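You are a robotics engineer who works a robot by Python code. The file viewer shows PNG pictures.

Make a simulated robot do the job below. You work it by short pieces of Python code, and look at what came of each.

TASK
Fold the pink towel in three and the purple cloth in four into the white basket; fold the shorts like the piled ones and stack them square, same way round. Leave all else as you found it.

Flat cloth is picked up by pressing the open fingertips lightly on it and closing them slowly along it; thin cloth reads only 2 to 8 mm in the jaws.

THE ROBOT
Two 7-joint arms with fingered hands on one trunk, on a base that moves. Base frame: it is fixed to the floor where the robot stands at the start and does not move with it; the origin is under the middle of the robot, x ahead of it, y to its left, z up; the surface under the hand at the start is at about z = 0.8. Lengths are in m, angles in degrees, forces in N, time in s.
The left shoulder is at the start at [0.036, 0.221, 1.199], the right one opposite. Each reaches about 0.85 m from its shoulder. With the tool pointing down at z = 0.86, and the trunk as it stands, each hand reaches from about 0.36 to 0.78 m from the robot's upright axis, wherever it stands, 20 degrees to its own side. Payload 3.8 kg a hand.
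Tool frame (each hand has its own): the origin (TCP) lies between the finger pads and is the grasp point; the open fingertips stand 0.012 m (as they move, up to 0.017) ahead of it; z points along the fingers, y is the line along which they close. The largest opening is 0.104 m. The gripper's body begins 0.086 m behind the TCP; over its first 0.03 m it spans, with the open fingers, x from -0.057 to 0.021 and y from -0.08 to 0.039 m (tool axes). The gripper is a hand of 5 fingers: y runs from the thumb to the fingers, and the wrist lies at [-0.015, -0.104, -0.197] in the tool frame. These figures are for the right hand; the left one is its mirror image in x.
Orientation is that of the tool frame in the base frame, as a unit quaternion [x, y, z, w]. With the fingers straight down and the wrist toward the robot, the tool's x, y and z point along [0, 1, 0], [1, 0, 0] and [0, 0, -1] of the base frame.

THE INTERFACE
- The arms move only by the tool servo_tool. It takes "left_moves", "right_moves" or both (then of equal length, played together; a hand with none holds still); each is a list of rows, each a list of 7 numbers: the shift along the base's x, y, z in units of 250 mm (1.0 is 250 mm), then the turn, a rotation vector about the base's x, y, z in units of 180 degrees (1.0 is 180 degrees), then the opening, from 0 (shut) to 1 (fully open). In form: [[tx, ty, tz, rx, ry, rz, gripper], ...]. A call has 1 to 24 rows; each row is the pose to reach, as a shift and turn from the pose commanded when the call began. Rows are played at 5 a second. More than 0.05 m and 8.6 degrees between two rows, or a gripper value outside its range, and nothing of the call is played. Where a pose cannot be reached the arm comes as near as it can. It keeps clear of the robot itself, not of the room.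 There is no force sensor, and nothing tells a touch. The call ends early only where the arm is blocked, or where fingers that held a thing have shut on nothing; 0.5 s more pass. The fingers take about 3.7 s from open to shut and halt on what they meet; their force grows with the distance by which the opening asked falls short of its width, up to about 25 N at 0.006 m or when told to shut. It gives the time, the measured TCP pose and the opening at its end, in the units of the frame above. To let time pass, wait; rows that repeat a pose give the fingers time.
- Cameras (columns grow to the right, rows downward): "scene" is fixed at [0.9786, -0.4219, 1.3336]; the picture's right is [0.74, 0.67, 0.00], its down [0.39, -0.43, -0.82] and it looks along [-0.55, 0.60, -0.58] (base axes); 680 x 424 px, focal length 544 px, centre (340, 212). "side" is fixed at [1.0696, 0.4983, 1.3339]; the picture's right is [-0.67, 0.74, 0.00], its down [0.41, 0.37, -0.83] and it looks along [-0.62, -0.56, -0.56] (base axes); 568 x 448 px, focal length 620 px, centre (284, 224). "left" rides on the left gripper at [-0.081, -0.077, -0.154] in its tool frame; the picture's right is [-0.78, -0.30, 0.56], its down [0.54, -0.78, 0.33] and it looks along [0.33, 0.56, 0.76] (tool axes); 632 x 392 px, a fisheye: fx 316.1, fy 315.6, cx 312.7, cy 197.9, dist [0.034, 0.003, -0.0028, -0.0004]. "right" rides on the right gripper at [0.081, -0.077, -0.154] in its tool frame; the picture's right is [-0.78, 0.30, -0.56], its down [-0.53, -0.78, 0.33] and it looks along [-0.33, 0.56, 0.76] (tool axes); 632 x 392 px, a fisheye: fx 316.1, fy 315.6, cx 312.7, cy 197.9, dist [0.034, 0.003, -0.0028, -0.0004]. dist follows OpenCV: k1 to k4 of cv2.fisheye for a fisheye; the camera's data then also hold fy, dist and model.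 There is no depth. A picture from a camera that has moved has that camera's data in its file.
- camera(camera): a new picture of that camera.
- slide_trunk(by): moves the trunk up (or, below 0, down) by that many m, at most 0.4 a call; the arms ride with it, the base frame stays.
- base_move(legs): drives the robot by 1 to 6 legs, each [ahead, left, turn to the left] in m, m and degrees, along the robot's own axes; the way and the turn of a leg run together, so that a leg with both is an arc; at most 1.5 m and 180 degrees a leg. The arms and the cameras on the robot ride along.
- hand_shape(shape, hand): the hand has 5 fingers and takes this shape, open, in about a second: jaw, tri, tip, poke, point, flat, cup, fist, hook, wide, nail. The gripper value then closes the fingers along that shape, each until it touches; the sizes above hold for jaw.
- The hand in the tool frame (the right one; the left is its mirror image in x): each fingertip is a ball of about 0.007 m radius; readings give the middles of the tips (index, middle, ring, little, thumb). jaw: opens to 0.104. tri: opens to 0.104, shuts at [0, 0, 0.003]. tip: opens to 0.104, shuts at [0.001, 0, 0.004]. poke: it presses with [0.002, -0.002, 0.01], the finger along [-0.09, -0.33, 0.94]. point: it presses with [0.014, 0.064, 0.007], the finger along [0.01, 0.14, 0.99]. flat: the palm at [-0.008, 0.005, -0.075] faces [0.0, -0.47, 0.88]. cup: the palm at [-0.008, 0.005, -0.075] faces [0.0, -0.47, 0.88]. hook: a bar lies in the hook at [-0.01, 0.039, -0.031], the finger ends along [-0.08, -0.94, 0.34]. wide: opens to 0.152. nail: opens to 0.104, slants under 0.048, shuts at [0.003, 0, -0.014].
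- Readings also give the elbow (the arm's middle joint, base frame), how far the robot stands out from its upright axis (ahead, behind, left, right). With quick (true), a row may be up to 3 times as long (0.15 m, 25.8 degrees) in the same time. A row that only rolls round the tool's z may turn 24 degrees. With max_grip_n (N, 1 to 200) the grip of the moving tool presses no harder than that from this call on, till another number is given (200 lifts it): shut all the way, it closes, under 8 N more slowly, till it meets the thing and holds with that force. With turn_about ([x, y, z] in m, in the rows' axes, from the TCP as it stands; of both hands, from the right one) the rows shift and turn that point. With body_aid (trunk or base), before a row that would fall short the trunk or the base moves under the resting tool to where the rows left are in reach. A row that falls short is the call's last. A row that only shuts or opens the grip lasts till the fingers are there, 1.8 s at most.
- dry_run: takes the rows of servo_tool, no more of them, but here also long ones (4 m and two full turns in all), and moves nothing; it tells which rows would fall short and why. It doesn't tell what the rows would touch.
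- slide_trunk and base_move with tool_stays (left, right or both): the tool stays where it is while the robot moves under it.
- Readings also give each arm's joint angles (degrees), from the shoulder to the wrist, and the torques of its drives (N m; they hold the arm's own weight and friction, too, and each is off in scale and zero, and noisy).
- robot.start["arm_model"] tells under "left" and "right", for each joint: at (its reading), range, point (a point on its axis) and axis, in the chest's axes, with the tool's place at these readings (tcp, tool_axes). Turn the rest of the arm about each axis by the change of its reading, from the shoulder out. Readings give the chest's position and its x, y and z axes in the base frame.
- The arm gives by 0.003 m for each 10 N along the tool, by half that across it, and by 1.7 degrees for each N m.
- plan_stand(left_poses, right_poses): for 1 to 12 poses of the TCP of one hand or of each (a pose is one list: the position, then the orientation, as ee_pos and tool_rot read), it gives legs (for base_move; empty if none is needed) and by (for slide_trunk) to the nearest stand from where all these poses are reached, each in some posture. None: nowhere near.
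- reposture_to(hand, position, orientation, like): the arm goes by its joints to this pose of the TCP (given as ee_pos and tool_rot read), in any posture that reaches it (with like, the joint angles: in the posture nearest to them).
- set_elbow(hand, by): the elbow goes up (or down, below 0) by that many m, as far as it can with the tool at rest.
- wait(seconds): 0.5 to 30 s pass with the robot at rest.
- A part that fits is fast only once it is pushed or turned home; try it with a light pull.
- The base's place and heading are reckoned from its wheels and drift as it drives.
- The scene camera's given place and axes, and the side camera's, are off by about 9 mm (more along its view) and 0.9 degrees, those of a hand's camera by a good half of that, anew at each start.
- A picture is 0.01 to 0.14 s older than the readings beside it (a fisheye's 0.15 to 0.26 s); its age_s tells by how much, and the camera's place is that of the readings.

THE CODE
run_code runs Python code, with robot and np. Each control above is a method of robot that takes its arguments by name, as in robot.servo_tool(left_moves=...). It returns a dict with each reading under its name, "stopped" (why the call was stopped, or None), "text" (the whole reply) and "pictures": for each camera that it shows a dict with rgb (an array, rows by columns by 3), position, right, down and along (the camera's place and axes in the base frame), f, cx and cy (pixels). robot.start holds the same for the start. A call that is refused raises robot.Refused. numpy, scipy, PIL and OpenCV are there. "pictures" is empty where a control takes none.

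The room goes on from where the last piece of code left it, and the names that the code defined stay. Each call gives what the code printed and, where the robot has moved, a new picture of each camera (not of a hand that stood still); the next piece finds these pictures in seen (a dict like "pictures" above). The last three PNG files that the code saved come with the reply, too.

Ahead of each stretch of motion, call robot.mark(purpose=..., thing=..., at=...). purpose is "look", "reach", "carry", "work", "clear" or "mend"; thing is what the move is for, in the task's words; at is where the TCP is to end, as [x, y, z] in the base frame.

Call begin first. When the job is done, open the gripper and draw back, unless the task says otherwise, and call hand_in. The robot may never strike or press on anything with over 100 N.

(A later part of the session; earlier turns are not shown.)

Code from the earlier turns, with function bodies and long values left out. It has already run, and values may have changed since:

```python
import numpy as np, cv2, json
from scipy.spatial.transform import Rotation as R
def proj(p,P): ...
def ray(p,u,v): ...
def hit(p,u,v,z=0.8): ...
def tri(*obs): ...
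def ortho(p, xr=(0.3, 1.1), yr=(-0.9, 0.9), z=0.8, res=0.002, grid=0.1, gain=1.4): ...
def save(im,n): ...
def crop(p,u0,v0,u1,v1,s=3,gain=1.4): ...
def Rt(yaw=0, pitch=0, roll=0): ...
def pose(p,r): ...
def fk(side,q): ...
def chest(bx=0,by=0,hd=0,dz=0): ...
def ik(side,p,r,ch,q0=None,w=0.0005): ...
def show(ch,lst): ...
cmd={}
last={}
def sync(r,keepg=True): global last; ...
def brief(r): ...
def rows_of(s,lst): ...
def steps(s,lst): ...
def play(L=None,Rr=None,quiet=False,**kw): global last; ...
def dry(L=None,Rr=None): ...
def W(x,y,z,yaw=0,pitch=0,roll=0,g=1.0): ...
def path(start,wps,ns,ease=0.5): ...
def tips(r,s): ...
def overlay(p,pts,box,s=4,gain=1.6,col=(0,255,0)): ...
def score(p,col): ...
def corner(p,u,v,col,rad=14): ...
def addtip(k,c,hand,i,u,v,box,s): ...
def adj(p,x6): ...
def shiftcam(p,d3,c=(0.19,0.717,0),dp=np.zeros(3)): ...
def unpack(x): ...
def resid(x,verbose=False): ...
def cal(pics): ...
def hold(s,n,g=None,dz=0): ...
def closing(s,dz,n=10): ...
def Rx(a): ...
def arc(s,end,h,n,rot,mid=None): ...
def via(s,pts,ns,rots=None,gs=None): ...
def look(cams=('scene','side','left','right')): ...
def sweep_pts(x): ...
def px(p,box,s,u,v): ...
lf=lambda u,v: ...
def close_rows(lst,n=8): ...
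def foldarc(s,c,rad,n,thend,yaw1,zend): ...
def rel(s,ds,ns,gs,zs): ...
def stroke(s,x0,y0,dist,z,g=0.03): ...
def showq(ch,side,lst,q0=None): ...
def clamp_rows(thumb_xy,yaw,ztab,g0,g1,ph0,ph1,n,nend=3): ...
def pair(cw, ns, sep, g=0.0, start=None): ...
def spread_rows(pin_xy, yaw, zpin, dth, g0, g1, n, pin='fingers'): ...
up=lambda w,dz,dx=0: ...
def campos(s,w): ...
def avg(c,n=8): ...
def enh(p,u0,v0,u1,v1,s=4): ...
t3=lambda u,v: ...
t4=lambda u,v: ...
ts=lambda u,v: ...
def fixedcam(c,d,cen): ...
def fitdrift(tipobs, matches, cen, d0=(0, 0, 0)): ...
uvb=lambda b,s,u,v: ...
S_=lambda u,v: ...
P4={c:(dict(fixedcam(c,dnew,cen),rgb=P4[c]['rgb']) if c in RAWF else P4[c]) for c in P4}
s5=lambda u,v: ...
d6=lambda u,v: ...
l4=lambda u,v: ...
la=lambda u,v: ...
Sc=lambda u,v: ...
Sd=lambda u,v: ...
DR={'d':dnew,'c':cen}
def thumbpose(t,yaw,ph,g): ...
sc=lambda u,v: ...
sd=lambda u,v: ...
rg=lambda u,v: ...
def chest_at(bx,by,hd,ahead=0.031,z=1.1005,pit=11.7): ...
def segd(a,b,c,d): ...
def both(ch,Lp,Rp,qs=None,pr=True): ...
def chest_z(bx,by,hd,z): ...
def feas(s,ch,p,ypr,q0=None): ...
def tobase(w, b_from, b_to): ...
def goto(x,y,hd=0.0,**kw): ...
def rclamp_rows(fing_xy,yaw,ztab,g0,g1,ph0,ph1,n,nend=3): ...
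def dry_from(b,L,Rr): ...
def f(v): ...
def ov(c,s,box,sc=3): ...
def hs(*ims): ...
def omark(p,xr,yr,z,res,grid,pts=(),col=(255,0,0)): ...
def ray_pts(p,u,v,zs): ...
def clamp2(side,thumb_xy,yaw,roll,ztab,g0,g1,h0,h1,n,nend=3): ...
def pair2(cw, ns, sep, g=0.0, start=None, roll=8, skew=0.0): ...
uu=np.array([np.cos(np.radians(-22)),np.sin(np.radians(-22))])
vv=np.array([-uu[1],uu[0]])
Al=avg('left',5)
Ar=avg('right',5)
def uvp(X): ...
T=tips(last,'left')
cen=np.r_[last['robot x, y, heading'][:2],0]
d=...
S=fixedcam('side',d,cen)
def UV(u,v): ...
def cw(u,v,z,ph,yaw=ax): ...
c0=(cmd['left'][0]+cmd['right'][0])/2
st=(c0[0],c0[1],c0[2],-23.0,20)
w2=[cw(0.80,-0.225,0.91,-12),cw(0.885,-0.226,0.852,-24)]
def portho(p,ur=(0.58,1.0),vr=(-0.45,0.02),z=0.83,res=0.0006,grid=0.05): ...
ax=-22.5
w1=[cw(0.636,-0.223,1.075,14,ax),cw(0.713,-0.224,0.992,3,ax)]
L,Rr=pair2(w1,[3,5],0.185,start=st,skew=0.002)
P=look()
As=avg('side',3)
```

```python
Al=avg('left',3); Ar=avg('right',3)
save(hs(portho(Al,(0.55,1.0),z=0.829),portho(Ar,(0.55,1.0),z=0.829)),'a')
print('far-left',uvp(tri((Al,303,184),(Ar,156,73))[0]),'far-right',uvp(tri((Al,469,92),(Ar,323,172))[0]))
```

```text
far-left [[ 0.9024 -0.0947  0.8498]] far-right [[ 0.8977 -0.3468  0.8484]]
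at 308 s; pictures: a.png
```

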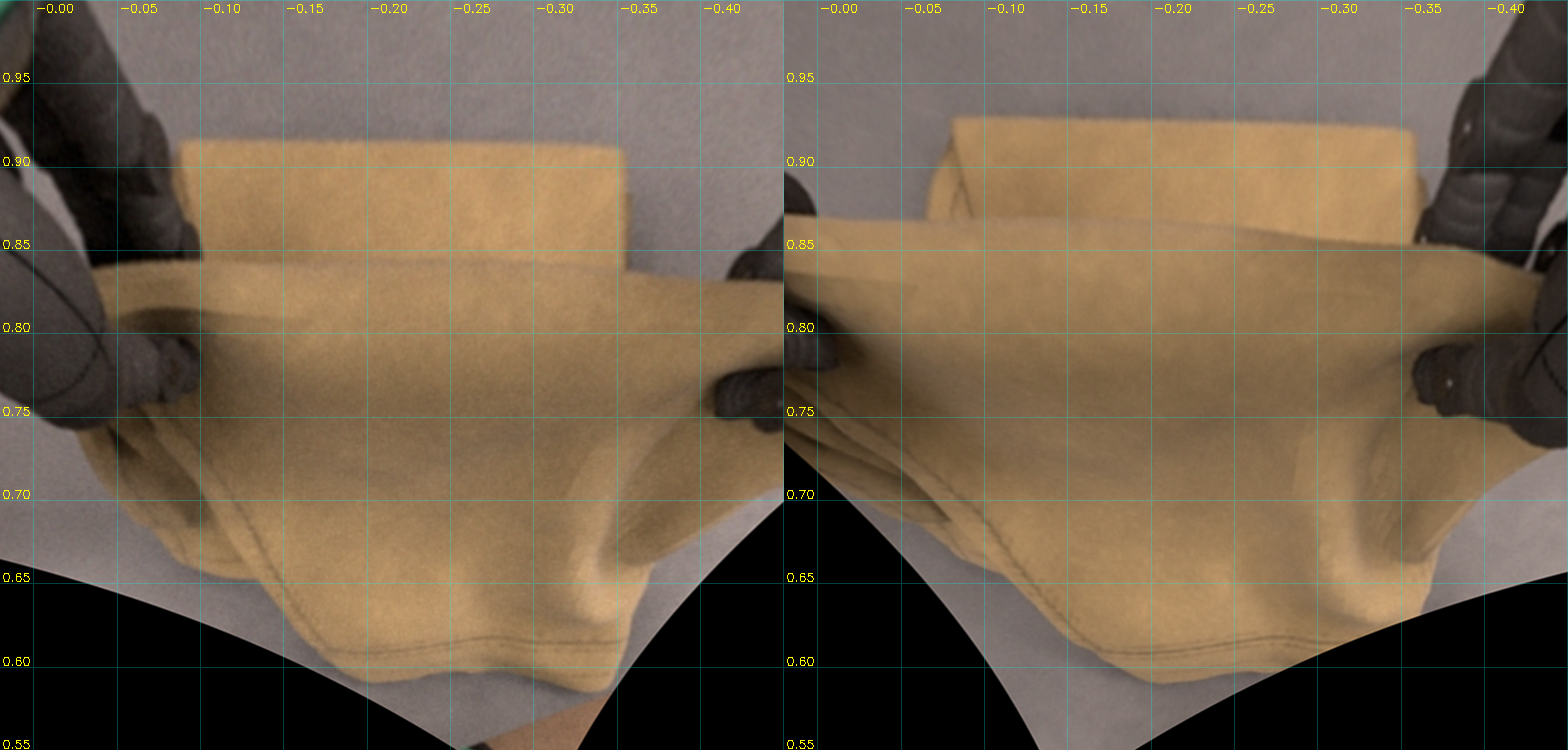

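```python
st=w1[-1]; ax=-23.0
w2=[cw(0.795,-0.223,0.925,-12,ax),cw(0.858,-0.223,0.885,-22,ax)]
L,Rr=pair2(w2,[5,4],0.185,start=st,skew=0.001)
r=play(L,Rr)
Al=avg('left',3); Ar=avg('right',3); As=avg('side',3)
save(hs(portho(Al,(0.55,1.0),z=0.845),portho(Ar,(0.55,1.0),z=0.845)),'a'); save(enh(As,0,60,170,240,5),'b')
```

```text
t 309.9 stopped None base [0.1094, -0.2677, -22.5] chest [0.1371, -0.2794, 1.1038]
  left [0.7485, -0.4424, 0.8832] err mm [-0.1  0.8 -0.3] rot err 0.2 w 0.0027 q [88.4, 17.8, -62.4, 57.6, 63.3, -86.0, 37.3] tq [17.7, 0.09, 5.6, 3.48, -0.25, 0.59, 0.05]
  right [0.6753, -0.6116, 0.8861] err mm [-0.1  1.5 -0.4] rot err 0.3 w 0.003 q [98.6, 23.6, -82.7, 60.0, 80.8, -77.9, 40.5] tq [20.56, 0.44, 7.7, 0.0, -0.17, 0.7, 0.15]
at 310 s; pictures: scene, right, left, side, a.png, b.png
```

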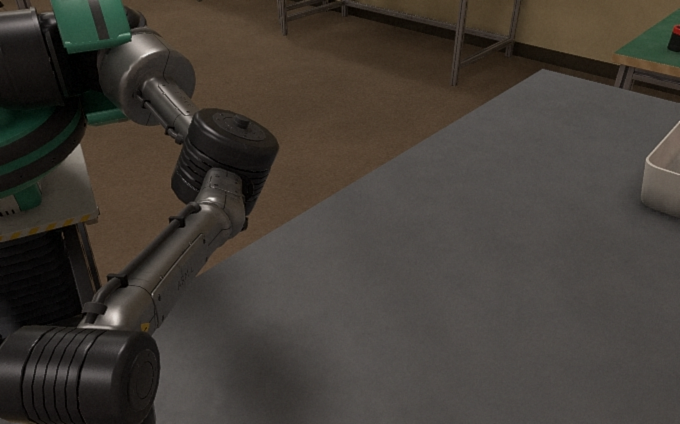

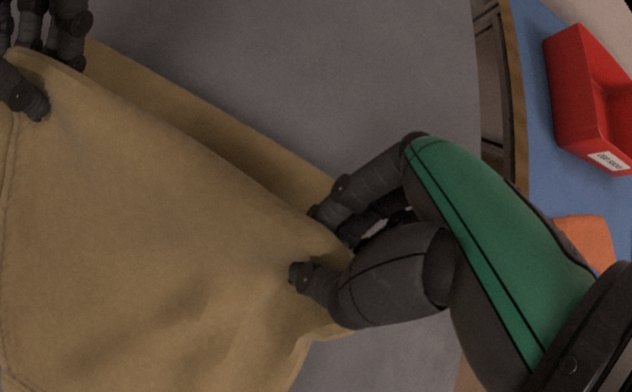

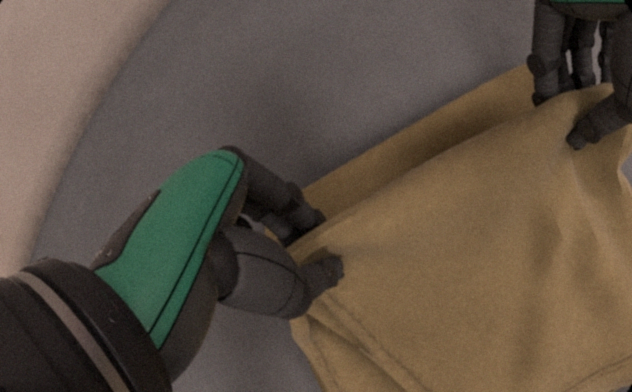

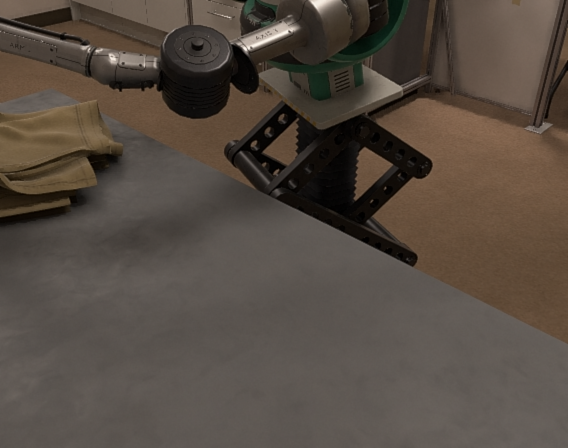

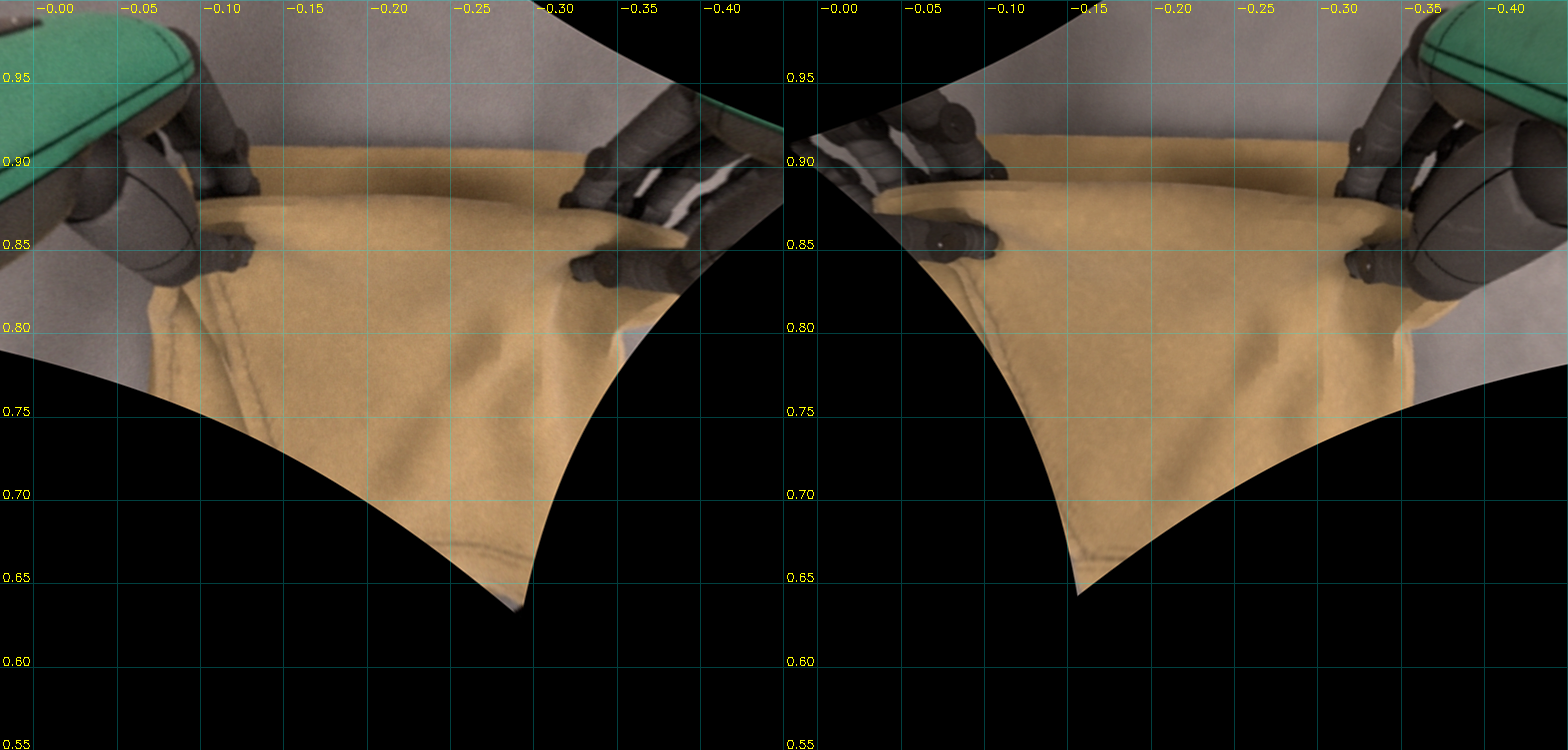

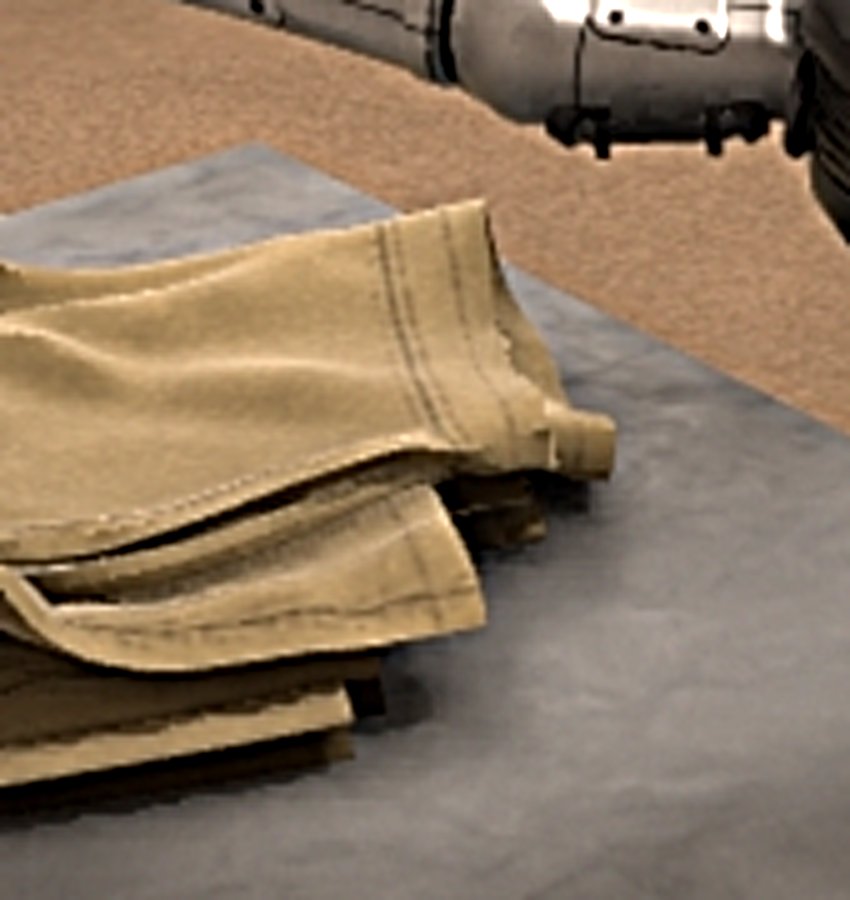

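```python
st=w2[-1]
w3=[cw(0.880,-0.223,0.878,-24,ax),cw(0.892,-0.223,0.861,-26,ax)]
L,Rr=pair2(w3,[2,2],0.185,start=st,skew=-0.002)
tq0={s:np.array(last[s+'_joint torques']) for s in ('left','right')}
r=play(L,Rr)
for s in tq0: print(s,(np.array(r[s+'_joint torques'])-tq0[s]).round(2),uvp(tips(r,s)))
Al=avg('left',3); Ar=avg('right',3); As=avg('side',3)
save(hs(portho(Al,(0.65,1.0),z=0.85),portho(Ar,(0.65,1.0),z=0.85)),'a'); save(enh(As,0,60,170,240,5),'b')
```

```text
t 312.1 stopped None base [0.1094, -0.2677, -22.5] chest [0.1369, -0.2793, 1.1038]
  left [0.7791, -0.4553, 0.8587] err mm [ 0.4  0.1 -0.8] rot err 0.3 w 0.0023 q [94.2, 1.8, -61.8, 22.5, 64.3, -80.7, 21.8] tq [19.49, 0.0, 2.62, 4.2, 0.02, 0.38, 0.04]
  right [0.7082, -0.6246, 0.8627] err mm [-0.1  1.8  0.2] rot err 0.2 w 0.0015 q [98.0, 7.2, -81.1, 27.9, 82.9, -77.9, 24.8] tq [21.47, -0.18, 4.87, 0.23, -0.15, 0.63, 0.11]
left [ 1.79 -0.09 -2.98  0.72  0.27 -0.21 -0.01] [[ 0.9001 -0.1371  0.8512]
 [ 0.8975 -0.1205  0.85  ]
 [ 0.893  -0.1028  0.8533]
 [ 0.8991 -0.0861  0.8628]
 [ 0.8844 -0.133   0.8611]]
right [ 0.91 -0.62 -2.83  0.23  0.02 -0.07 -0.04] [[ 0.8982 -0.3099  0.8537]
 [ 0.8949 -0.3251  0.8544]
 [ 0.8912 -0.3417  0.8575]
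 [ 0.8952 -0.3567  0.8674]
 [ 0.8811 -0.3128  0.8642]]
at 312 s; pictures: scene, right, left, side, a.png, b.png
```

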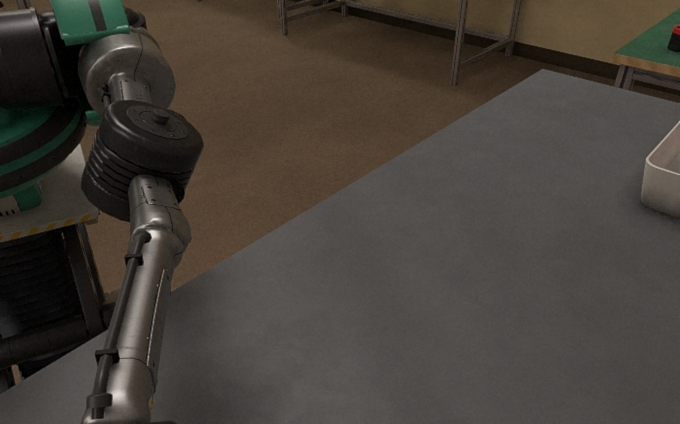

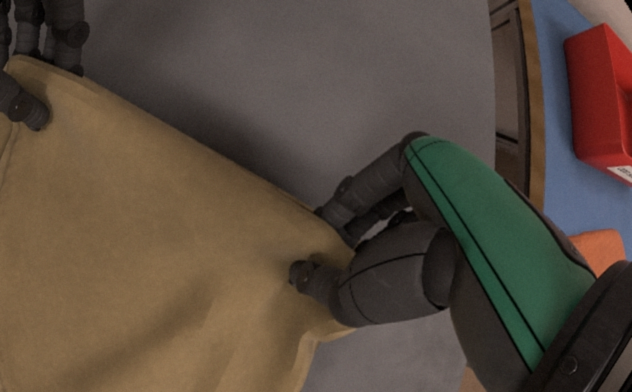

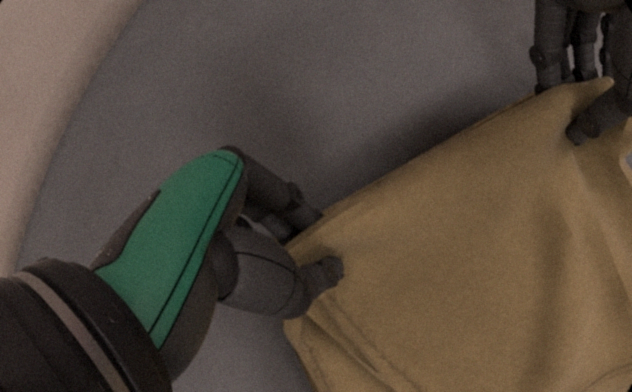

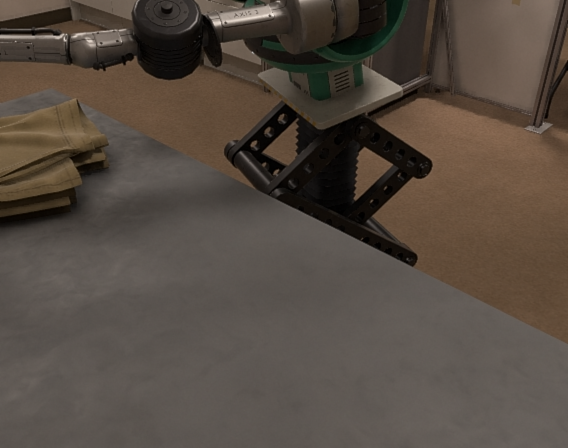

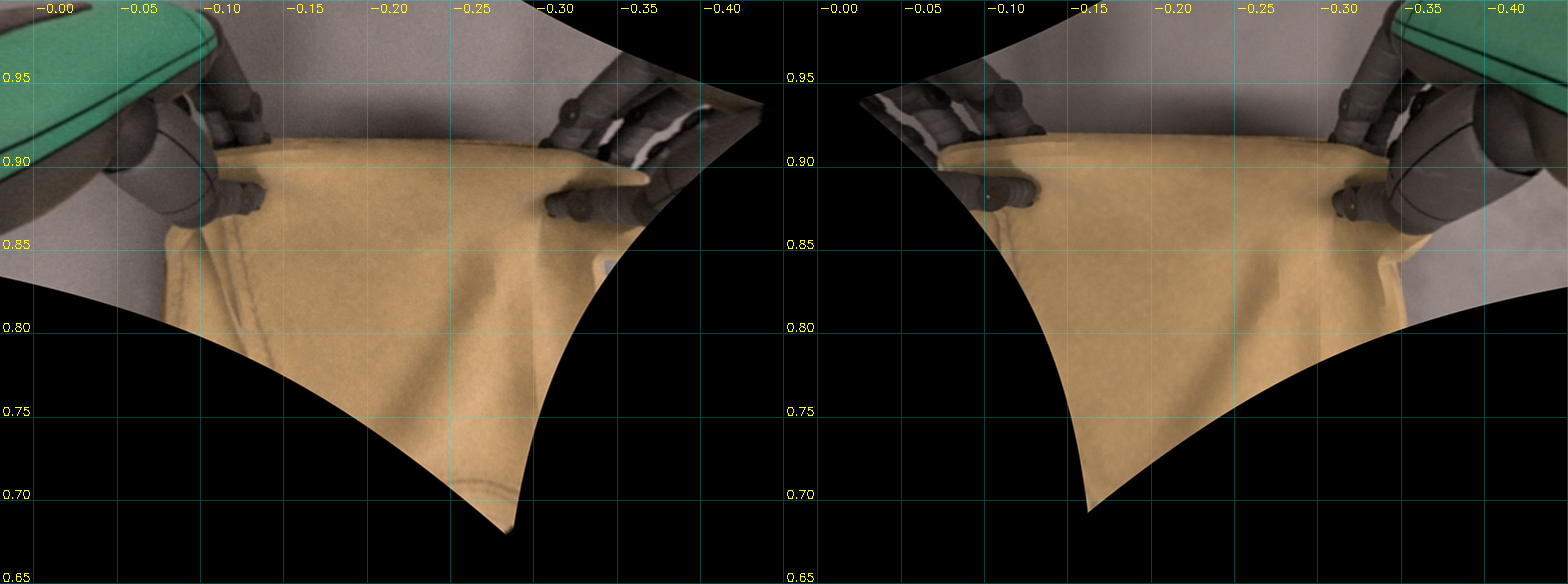

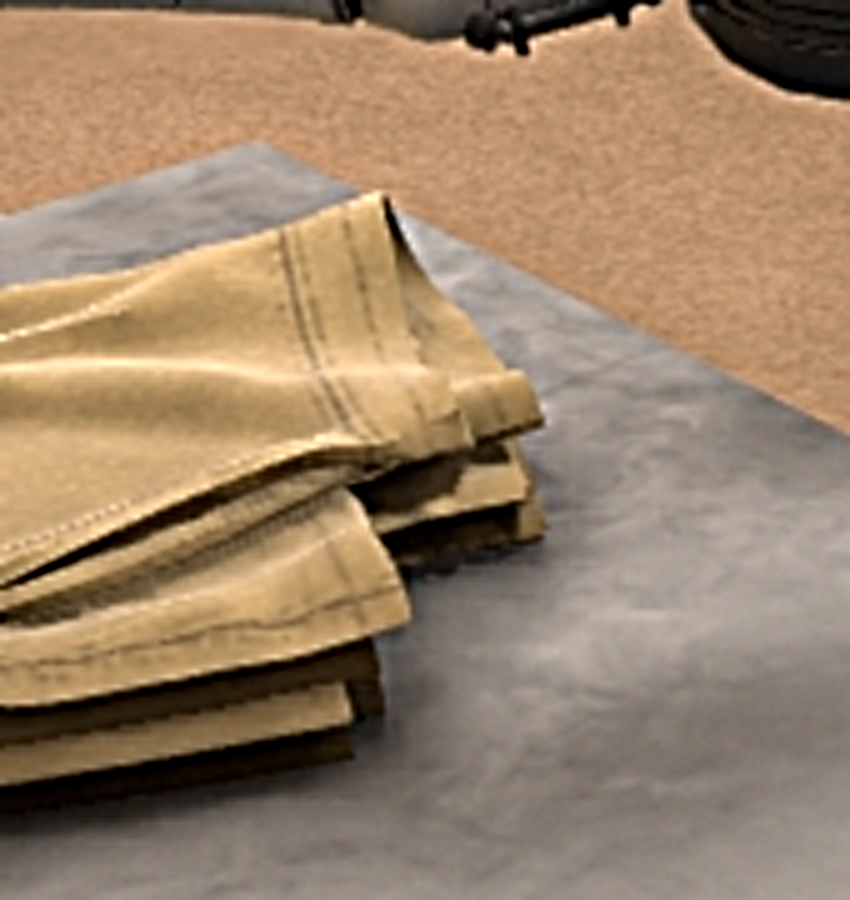

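```python
st=w3[-1]
w4=[cw(0.915,-0.223,0.868,-10,ax),cw(0.912,-0.223,0.925,-4,ax),cw(0.86,-0.223,0.97,-2,ax)]
L,Rr=pair2(w4,[6,3,3],0.185,start=st,skew=-0.002)
gs=np.r_[np.linspace(0.17,0.72,6),[0.75]*6]
L=[(w[0],w[1],float(g)) for w,g in zip(L,gs)]; Rr=[(w[0],w[1],float(g)) for w,g in zip(Rr,gs)]
dd=dry(L,Rr)
if 'every row' in dd['text']:
    robot.mark(purpose='clear',thing='shorts',at=[*UV(0.86,-0.13),0.97])
    r=play(L,Rr)
    Al=avg('left',3); Ar=avg('right',3); As=avg('side',3)
    save(hs(portho(Al,(0.58,1.0),z=0.855),portho(Ar,(0.58,1.0),z=0.855)),'a'); save(enh(As,0,60,170,240,5),'b')
```

```text
every row is in reach
left fingertips at the last pose, as now bent (base frame): [[0.756, -0.453, 0.963], [0.761, -0.436, 0.962], [0.762, -0.418, 0.963], [0.77, -0.403, 0.974], [0.74, -0.442, 0.967]]
right fingertips at the last pose, as now bent (base frame): [[0.691, -0.613, 0.966], [0.682, -0.627, 0.965], [0.672, -0.64, 0.966], [0.665, -0.655, 0.977], [0.671, -0.609, 0.969]]
t 315.8 stopped None base [0.1094, -0.2677, -22.5] chest [0.137, -0.2793, 1.1039]
  left [0.7494, -0.4429, 0.9683] err mm [ 0.3  0.5 -0.2] rot err 0.3 w 0.0787 q [91.4, 29.7, -63.9, 82.7, 56.8, -80.2, 49.6] tq [16.7, -0.51, 7.06, 1.99, -0.39, 0.64, -0.05]
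  right [0.6787, -0.6129, 0.9717] err mm [0.1 1.6 0.2] rot err 0.2 w 0.0783 q [107.0, 35.1, -85.8, 83.2, 71.1, -69.9, 54.4] tq [17.78, -0.79, 9.29, -0.8, -0.46, 0.71, 0.1]
at 316 s; pictures: scene, right, left, side, a.png, b.png
```

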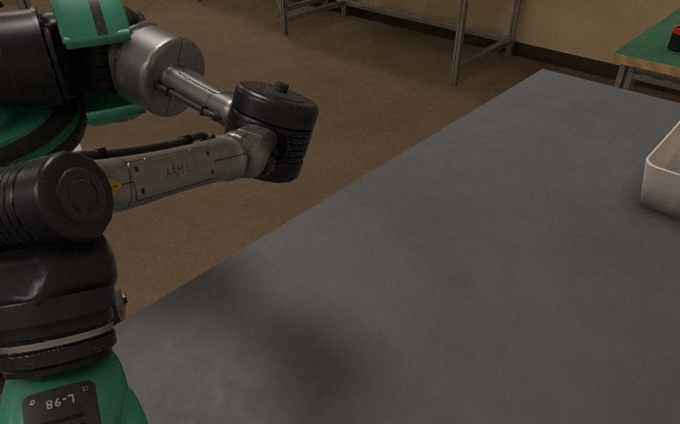

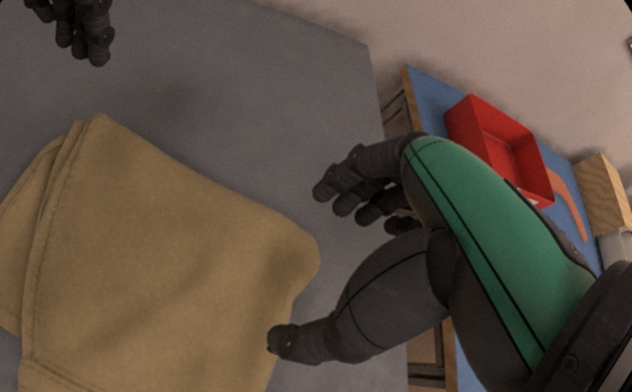

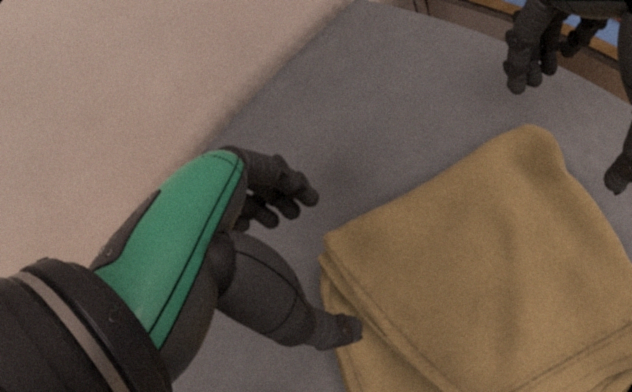

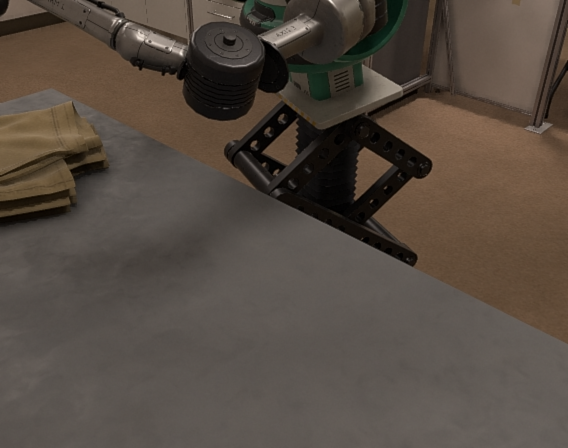

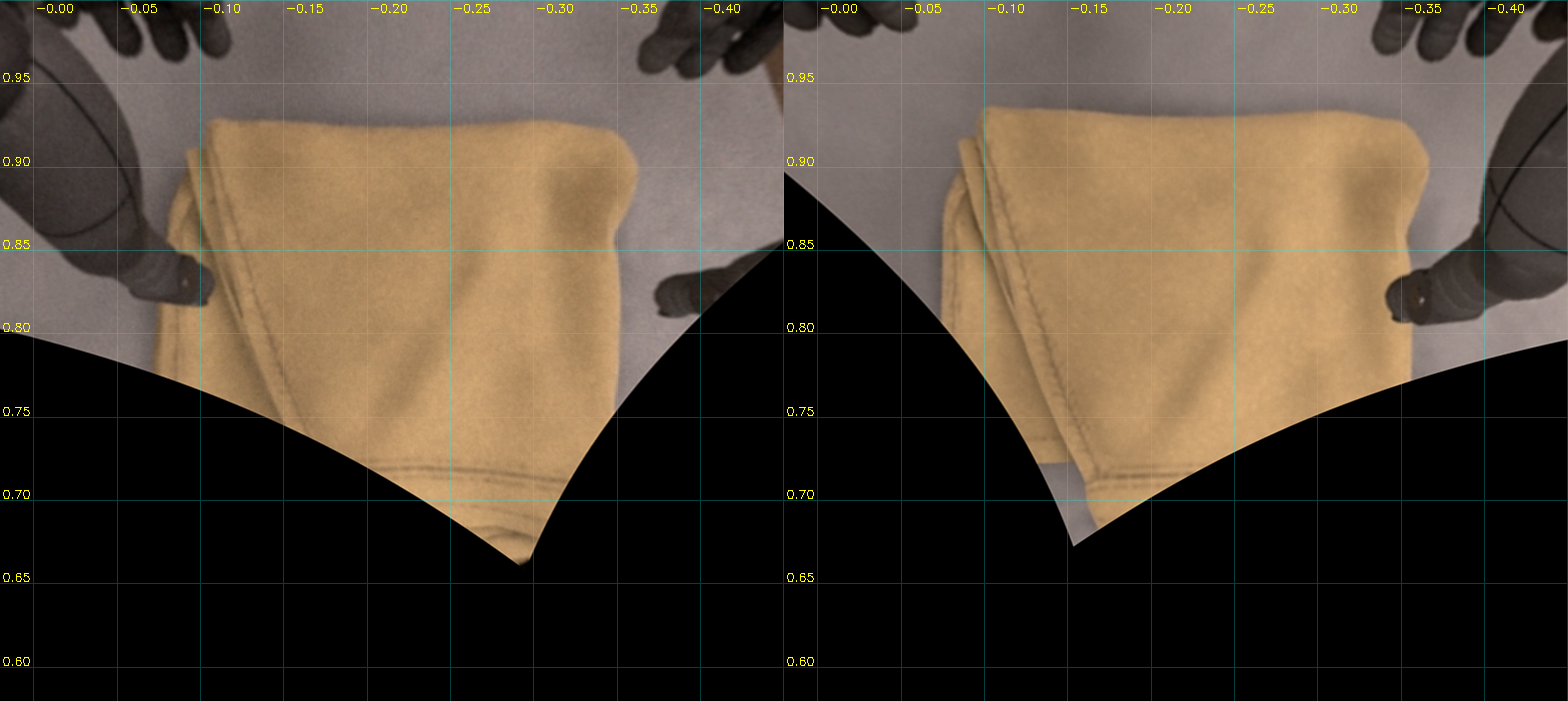

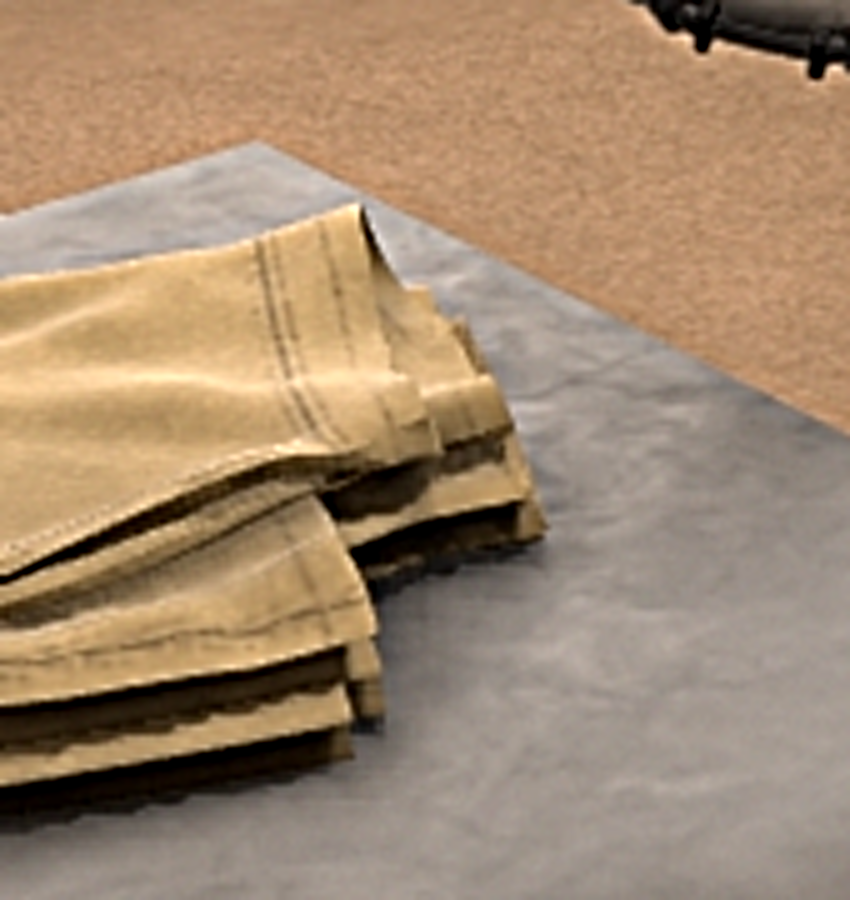

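```python
xl=UV(0.70,-0.10); xr=UV(0.70,-0.345)
L=path(cmd['left'],[W(xl[0],xl[1],0.985,-30,0,-4,0.75)],[6]); Rr=path(cmd['right'],[W(xr[0],xr[1],0.965,-15,0,4,0.6)],[6])
dd=dry(L,Rr)
if 'every row' in dd['text']:
    robot.mark(purpose='reach',thing='shorts',at=[xr[0],xr[1],0.965])
    r=play(L,Rr)
    Al=avg('left',4); Ar=avg('right',4); As=avg('side',3)
    save(hs(portho(Al,(0.58,1.0),z=0.852),portho(Ar,(0.58,1.0),z=0.852)),'a'); save(enh(Al,280,20,632,330,3.5),'b'); save(enh(Ar,40,40,420,392,3),'c')
```

```text
every row is in reach
left fingertips at the last pose, as now bent (base frame): [[0.649, -0.383, 0.981], [0.657, -0.368, 0.98], [0.667, -0.354, 0.982], [0.675, -0.34, 0.995], [0.571, -0.331, 0.981]]
right fingertips at the last pose, as now bent (base frame): [[0.566, -0.587, 0.961], [0.562, -0.603, 0.96], [0.559, -0.619, 0.963], [0.552, -0.634, 0.975], [0.475, -0.569, 0.962]]
t 317.7 stopped None base [0.1094, -0.2677, -22.5] chest [0.1377, -0.2795, 1.1028]
  left [0.612, -0.3538, 0.9851] err mm [0.4 1.1 0.1] rot err 0.2 w 0.0787 q [87.4, 51.3, -58.9, 123.9, 62.8, -89.7, 58.8] tq [11.3, 0.78, 6.92, 0.85, -0.55, 0.56, -0.02]
  right [0.5197, -0.5805, 0.9646] err mm [-0.1  1.6 -0.4] rot err 0.2 w 0.0623 q [108.5, 59.8, -85.3, 125.0, 69.2, -74.5, 62.1] tq [13.07, -0.76, 8.51, -1.55, -0.52, 0.5, 0.02]
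at 318 s; pictures: scene, right, left, side, a.png, b.png, c.png
```

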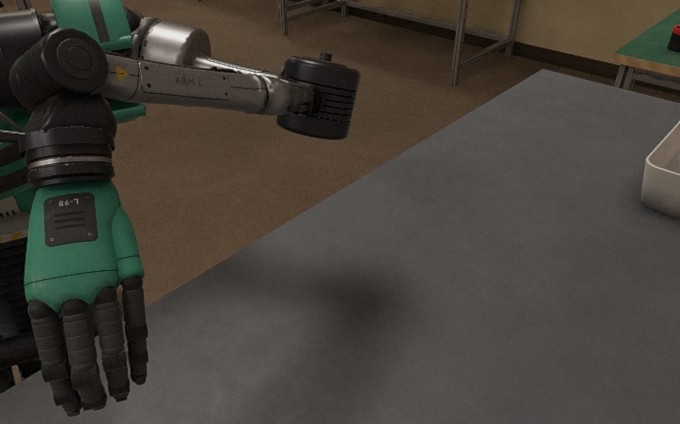

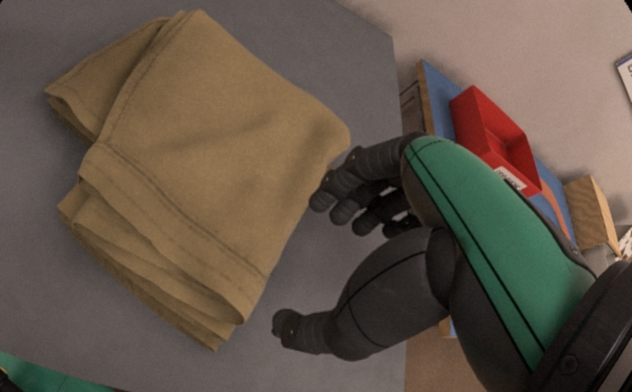

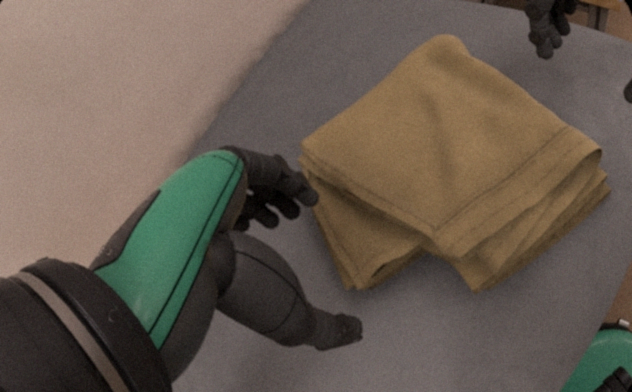

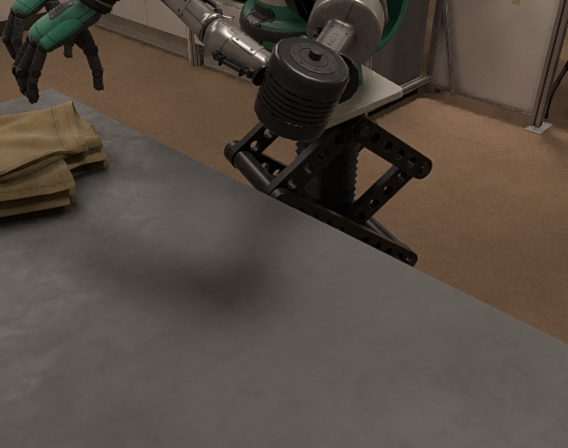

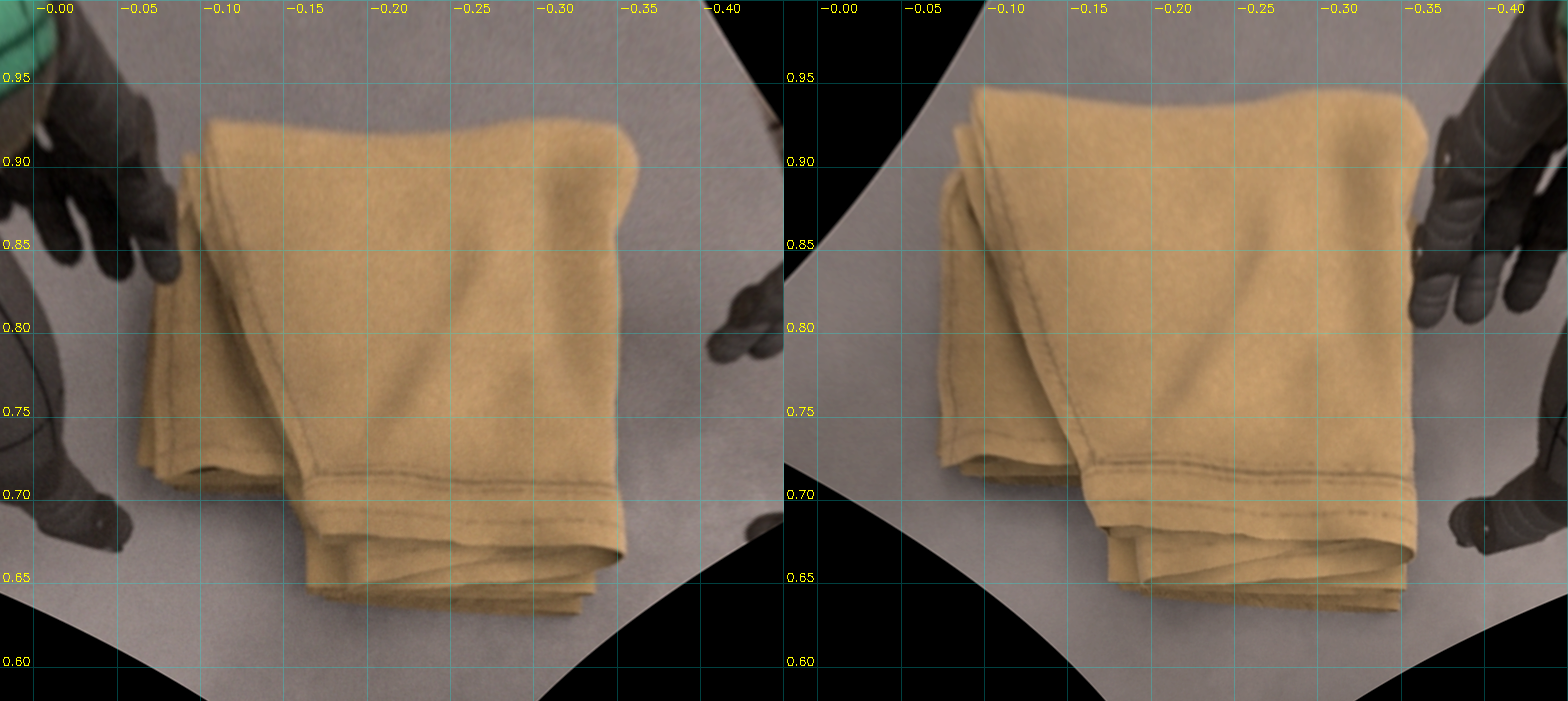

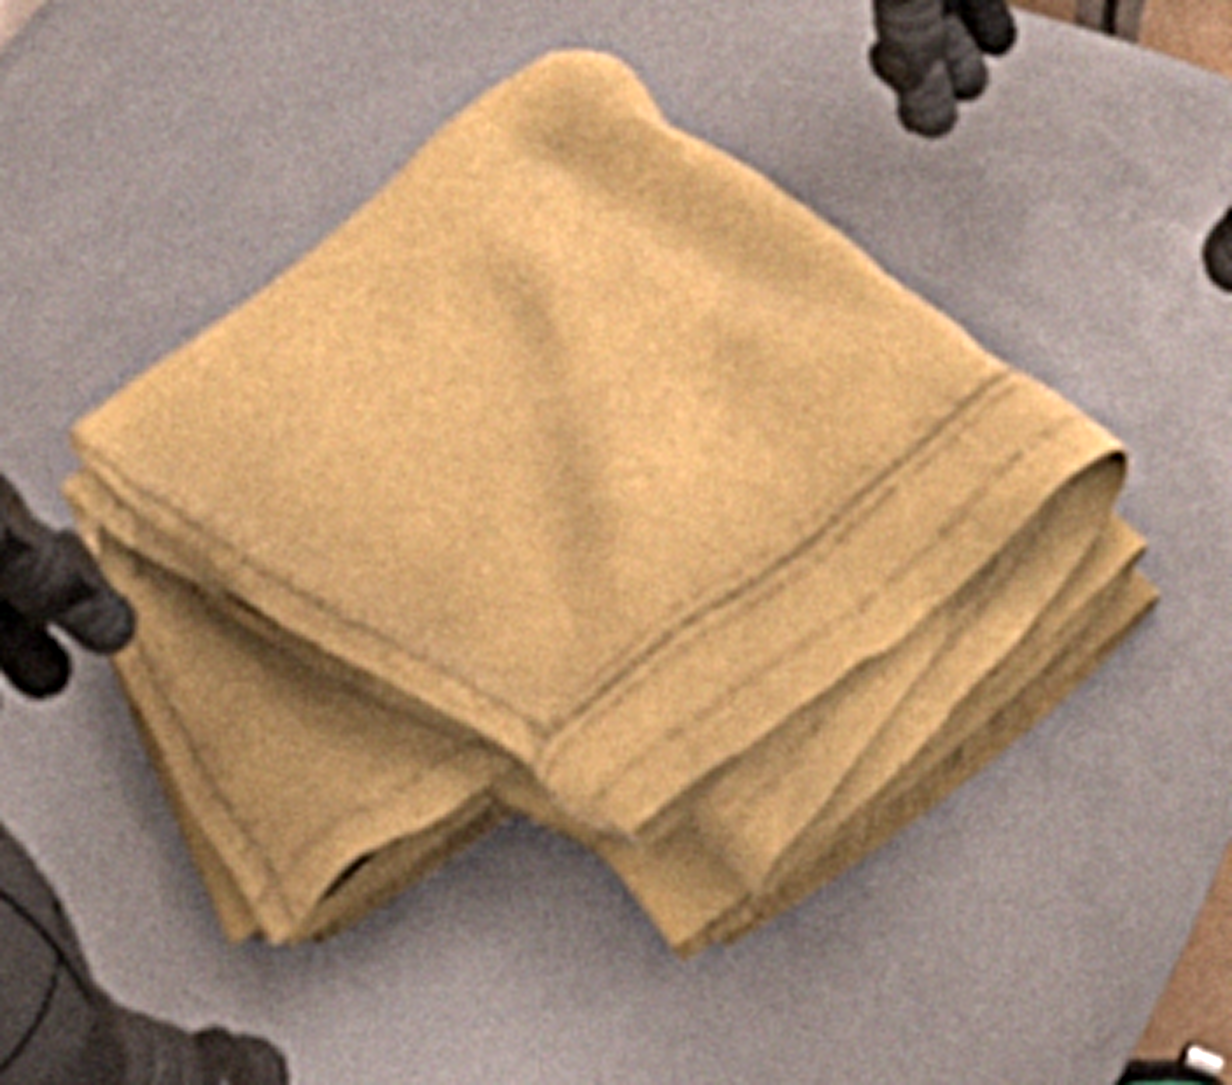

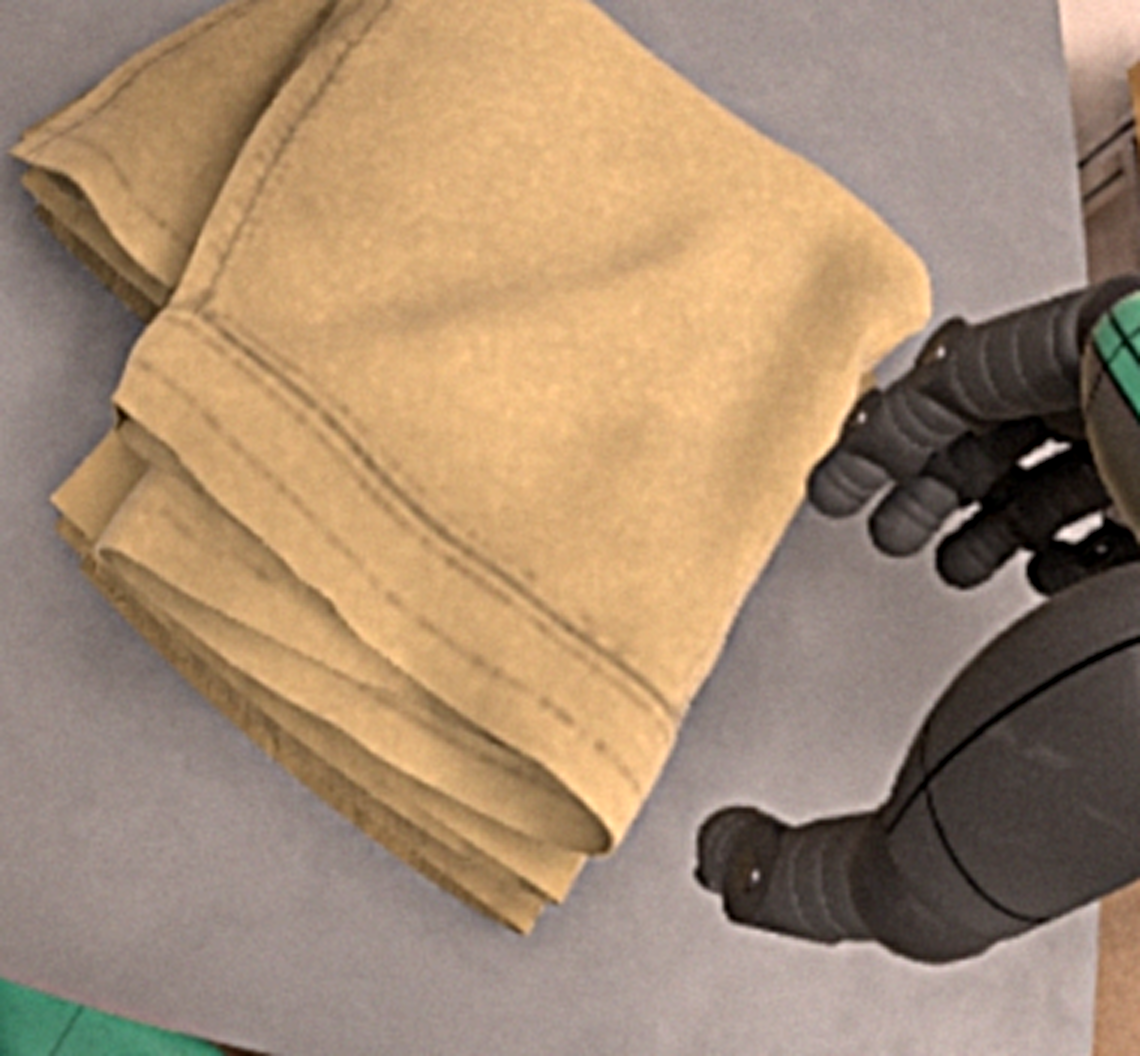

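```python
for nm,ob in [('loop top',[(Al,601,149.5),(Ar,243,323),(As,72,101)]),('band left seam',[(Al,436,227),(Ar,108,142),(As,66,148.5)]),('pile waist-right top',[(Al,607,176),(Ar,227,341)]),('pile waist-left top',[(Al,476,292),(Ar,57,206),(As,106,159.2)]),('my inner waist-left',[(Al,496,275),(Ar,73,223),(As,101,141)]),('my hem',[(Al,360,290),(Ar,44,91),(As,75,186)]),('spine-left',[(Al,300,143),(Ar,202,10)]),('spine-right',[(Al,447,34),(Ar,348,128)])]:
    X,e=tri(*ob); print(nm,uvp(X),e)
save(enh(As,0,80,130,230,7),'b')
```

```text
loop top [[ 0.6668 -0.3512  0.8662]] [0.0065 0.0038 0.0062]
band left seam [[ 0.7175 -0.1715  0.8604]] [0.0023 0.0036 0.0014]
pile waist-right top [[ 0.6502 -0.3663  0.8013]] [0.0014 0.0014]
pile waist-left top [[ 0.6522 -0.1661  0.828 ]] [0.005  0.0026 0.0026]
my inner waist-left [[ 0.6503 -0.1926  0.8494]] [0.0051 0.002  0.0041]
my hem [[ 0.7209 -0.0703  0.8411]] [0.0054 0.0035 0.0024]
spine-left [[ 0.9264 -0.1068  0.8609]] [0.0067 0.0067]
spine-right [[ 0.889  -0.3413  0.8862]] [0.0072 0.0072]
at 318 s; pictures: b.png
```

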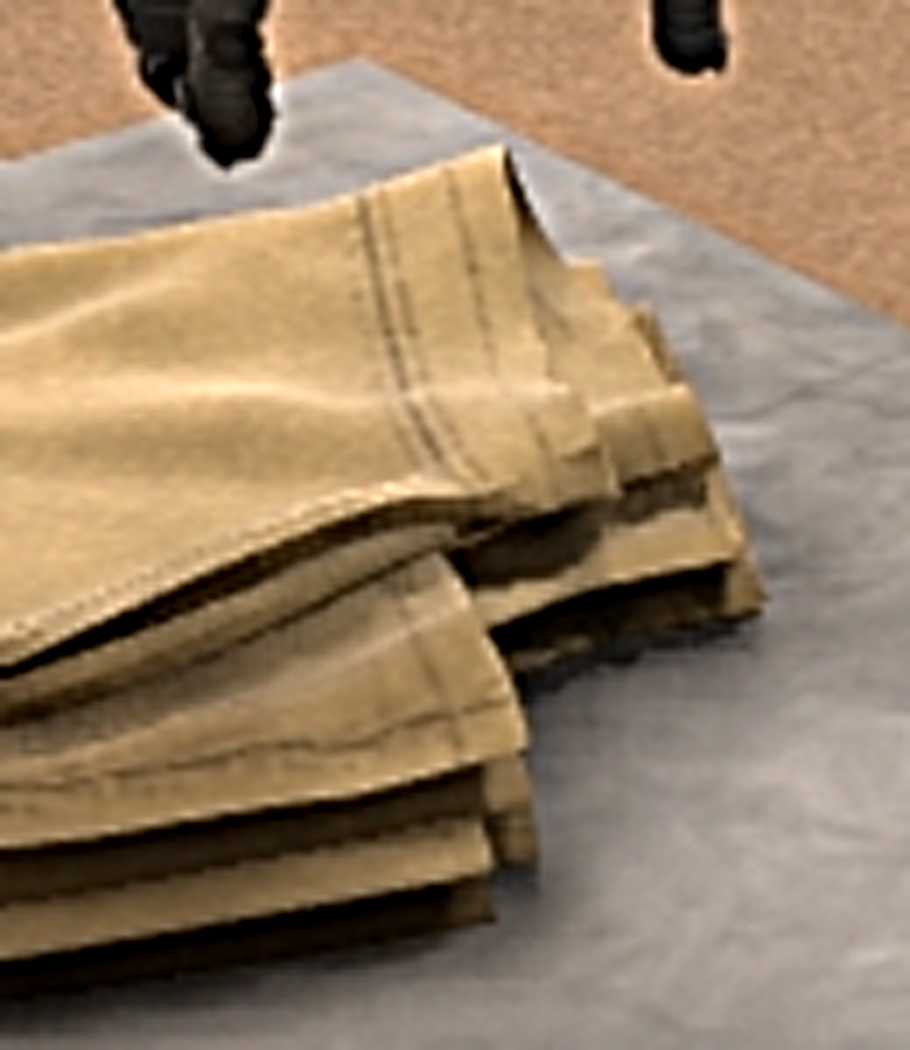

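```python
robot.mark(purpose='clear',thing='shorts',at=[0.44,-0.28,1.02])
L=path(cmd['left'],[W(cmd['left'][0][0],cmd['left'][0][1],1.02,-26,6,0,1.0)],[3]); Rr=path(cmd['right'],[W(cmd['right'][0][0],cmd['right'][0][1],1.02,-18,6,0,1.0)],[3])
dd=dry(L,Rr)
if 'every row' in dd['text']:
    r=play(L,Rr)
    r=robot.base_move(legs=[[-0.2,0.0,0.0]]); sync(r); brief(r)
    Al=avg('left',3); Ar=avg('right',3); As=avg('side',3); Ac=avg('scene',3)
    save(hs(enh(Al,200,0,632,300,2),enh(Ar,0,0,432,300,2)),'a'); save(hs(enh(As,0,80,160,240,4),enh(Ac,560,100,680,260,4)),'b')
```

```text
every row is in reach
left fingertips at the last pose, as now bent (base frame): [[0.651, -0.38, 1.02], [0.658, -0.365, 1.02], [0.666, -0.35, 1.024], [0.672, -0.336, 1.038], [0.57, -0.334, 1.011]]
right fingertips at the last pose, as now bent (base frame): [[0.558, -0.587, 1.02], [0.554, -0.604, 1.02], [0.549, -0.619, 1.024], [0.545, -0.633, 1.036], [0.484, -0.569, 1.013]]
t 319.3 stopped None base [0.1094, -0.2677, -22.5] chest [0.1374, -0.2793, 1.1028]
  left [0.612, -0.3544, 1.0198] err mm [ 0.4  0.5 -0.2] rot err 0.2 w 0.0992 q [91.9, 48.5, -59.1, 126.1, 57.8, -96.3, 63.2] tq [11.57, -0.19, 6.55, -0.04, -0.83, 0.4, -0.01]
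  right [0.5198, -0.5809, 1.0204] err mm [0.  1.2 0.4] rot err 0.3 w 0.0984 q [113.6, 57.3, -81.7, 126.6, 67.3, -82.6, 65.2] tq [12.08, -0.53, 8.33, -1.76, -0.84, 0.5, 0.14]
t 321.6 stopped None base [-0.077, -0.1942, -22.5] chest [-0.0492, -0.2024, 1.1028]
  left [0.4254, -0.2773, 1.0184] err mm [0. 0. 0.] rot err 0.0 w 0.0992 q [91.8, 48.6, -59.1, 126.2, 57.7, -96.3, 63.2] tq [11.95, 0.67, 6.79, 0.14, -0.71, 0.33, 0.0]
  right [0.3336, -0.5038, 1.0196] err mm [0. 0. 0.] rot err 0.0 w 0.0984 q [113.6, 57.3, -81.7, 126.6, 67.3, -82.6, 65.2] tq [12.2, -0.71, 8.54, -1.85, -0.68, 0.45, 0.04]
at 322 s; pictures: scene, right, left, side, a.png, b.png
```

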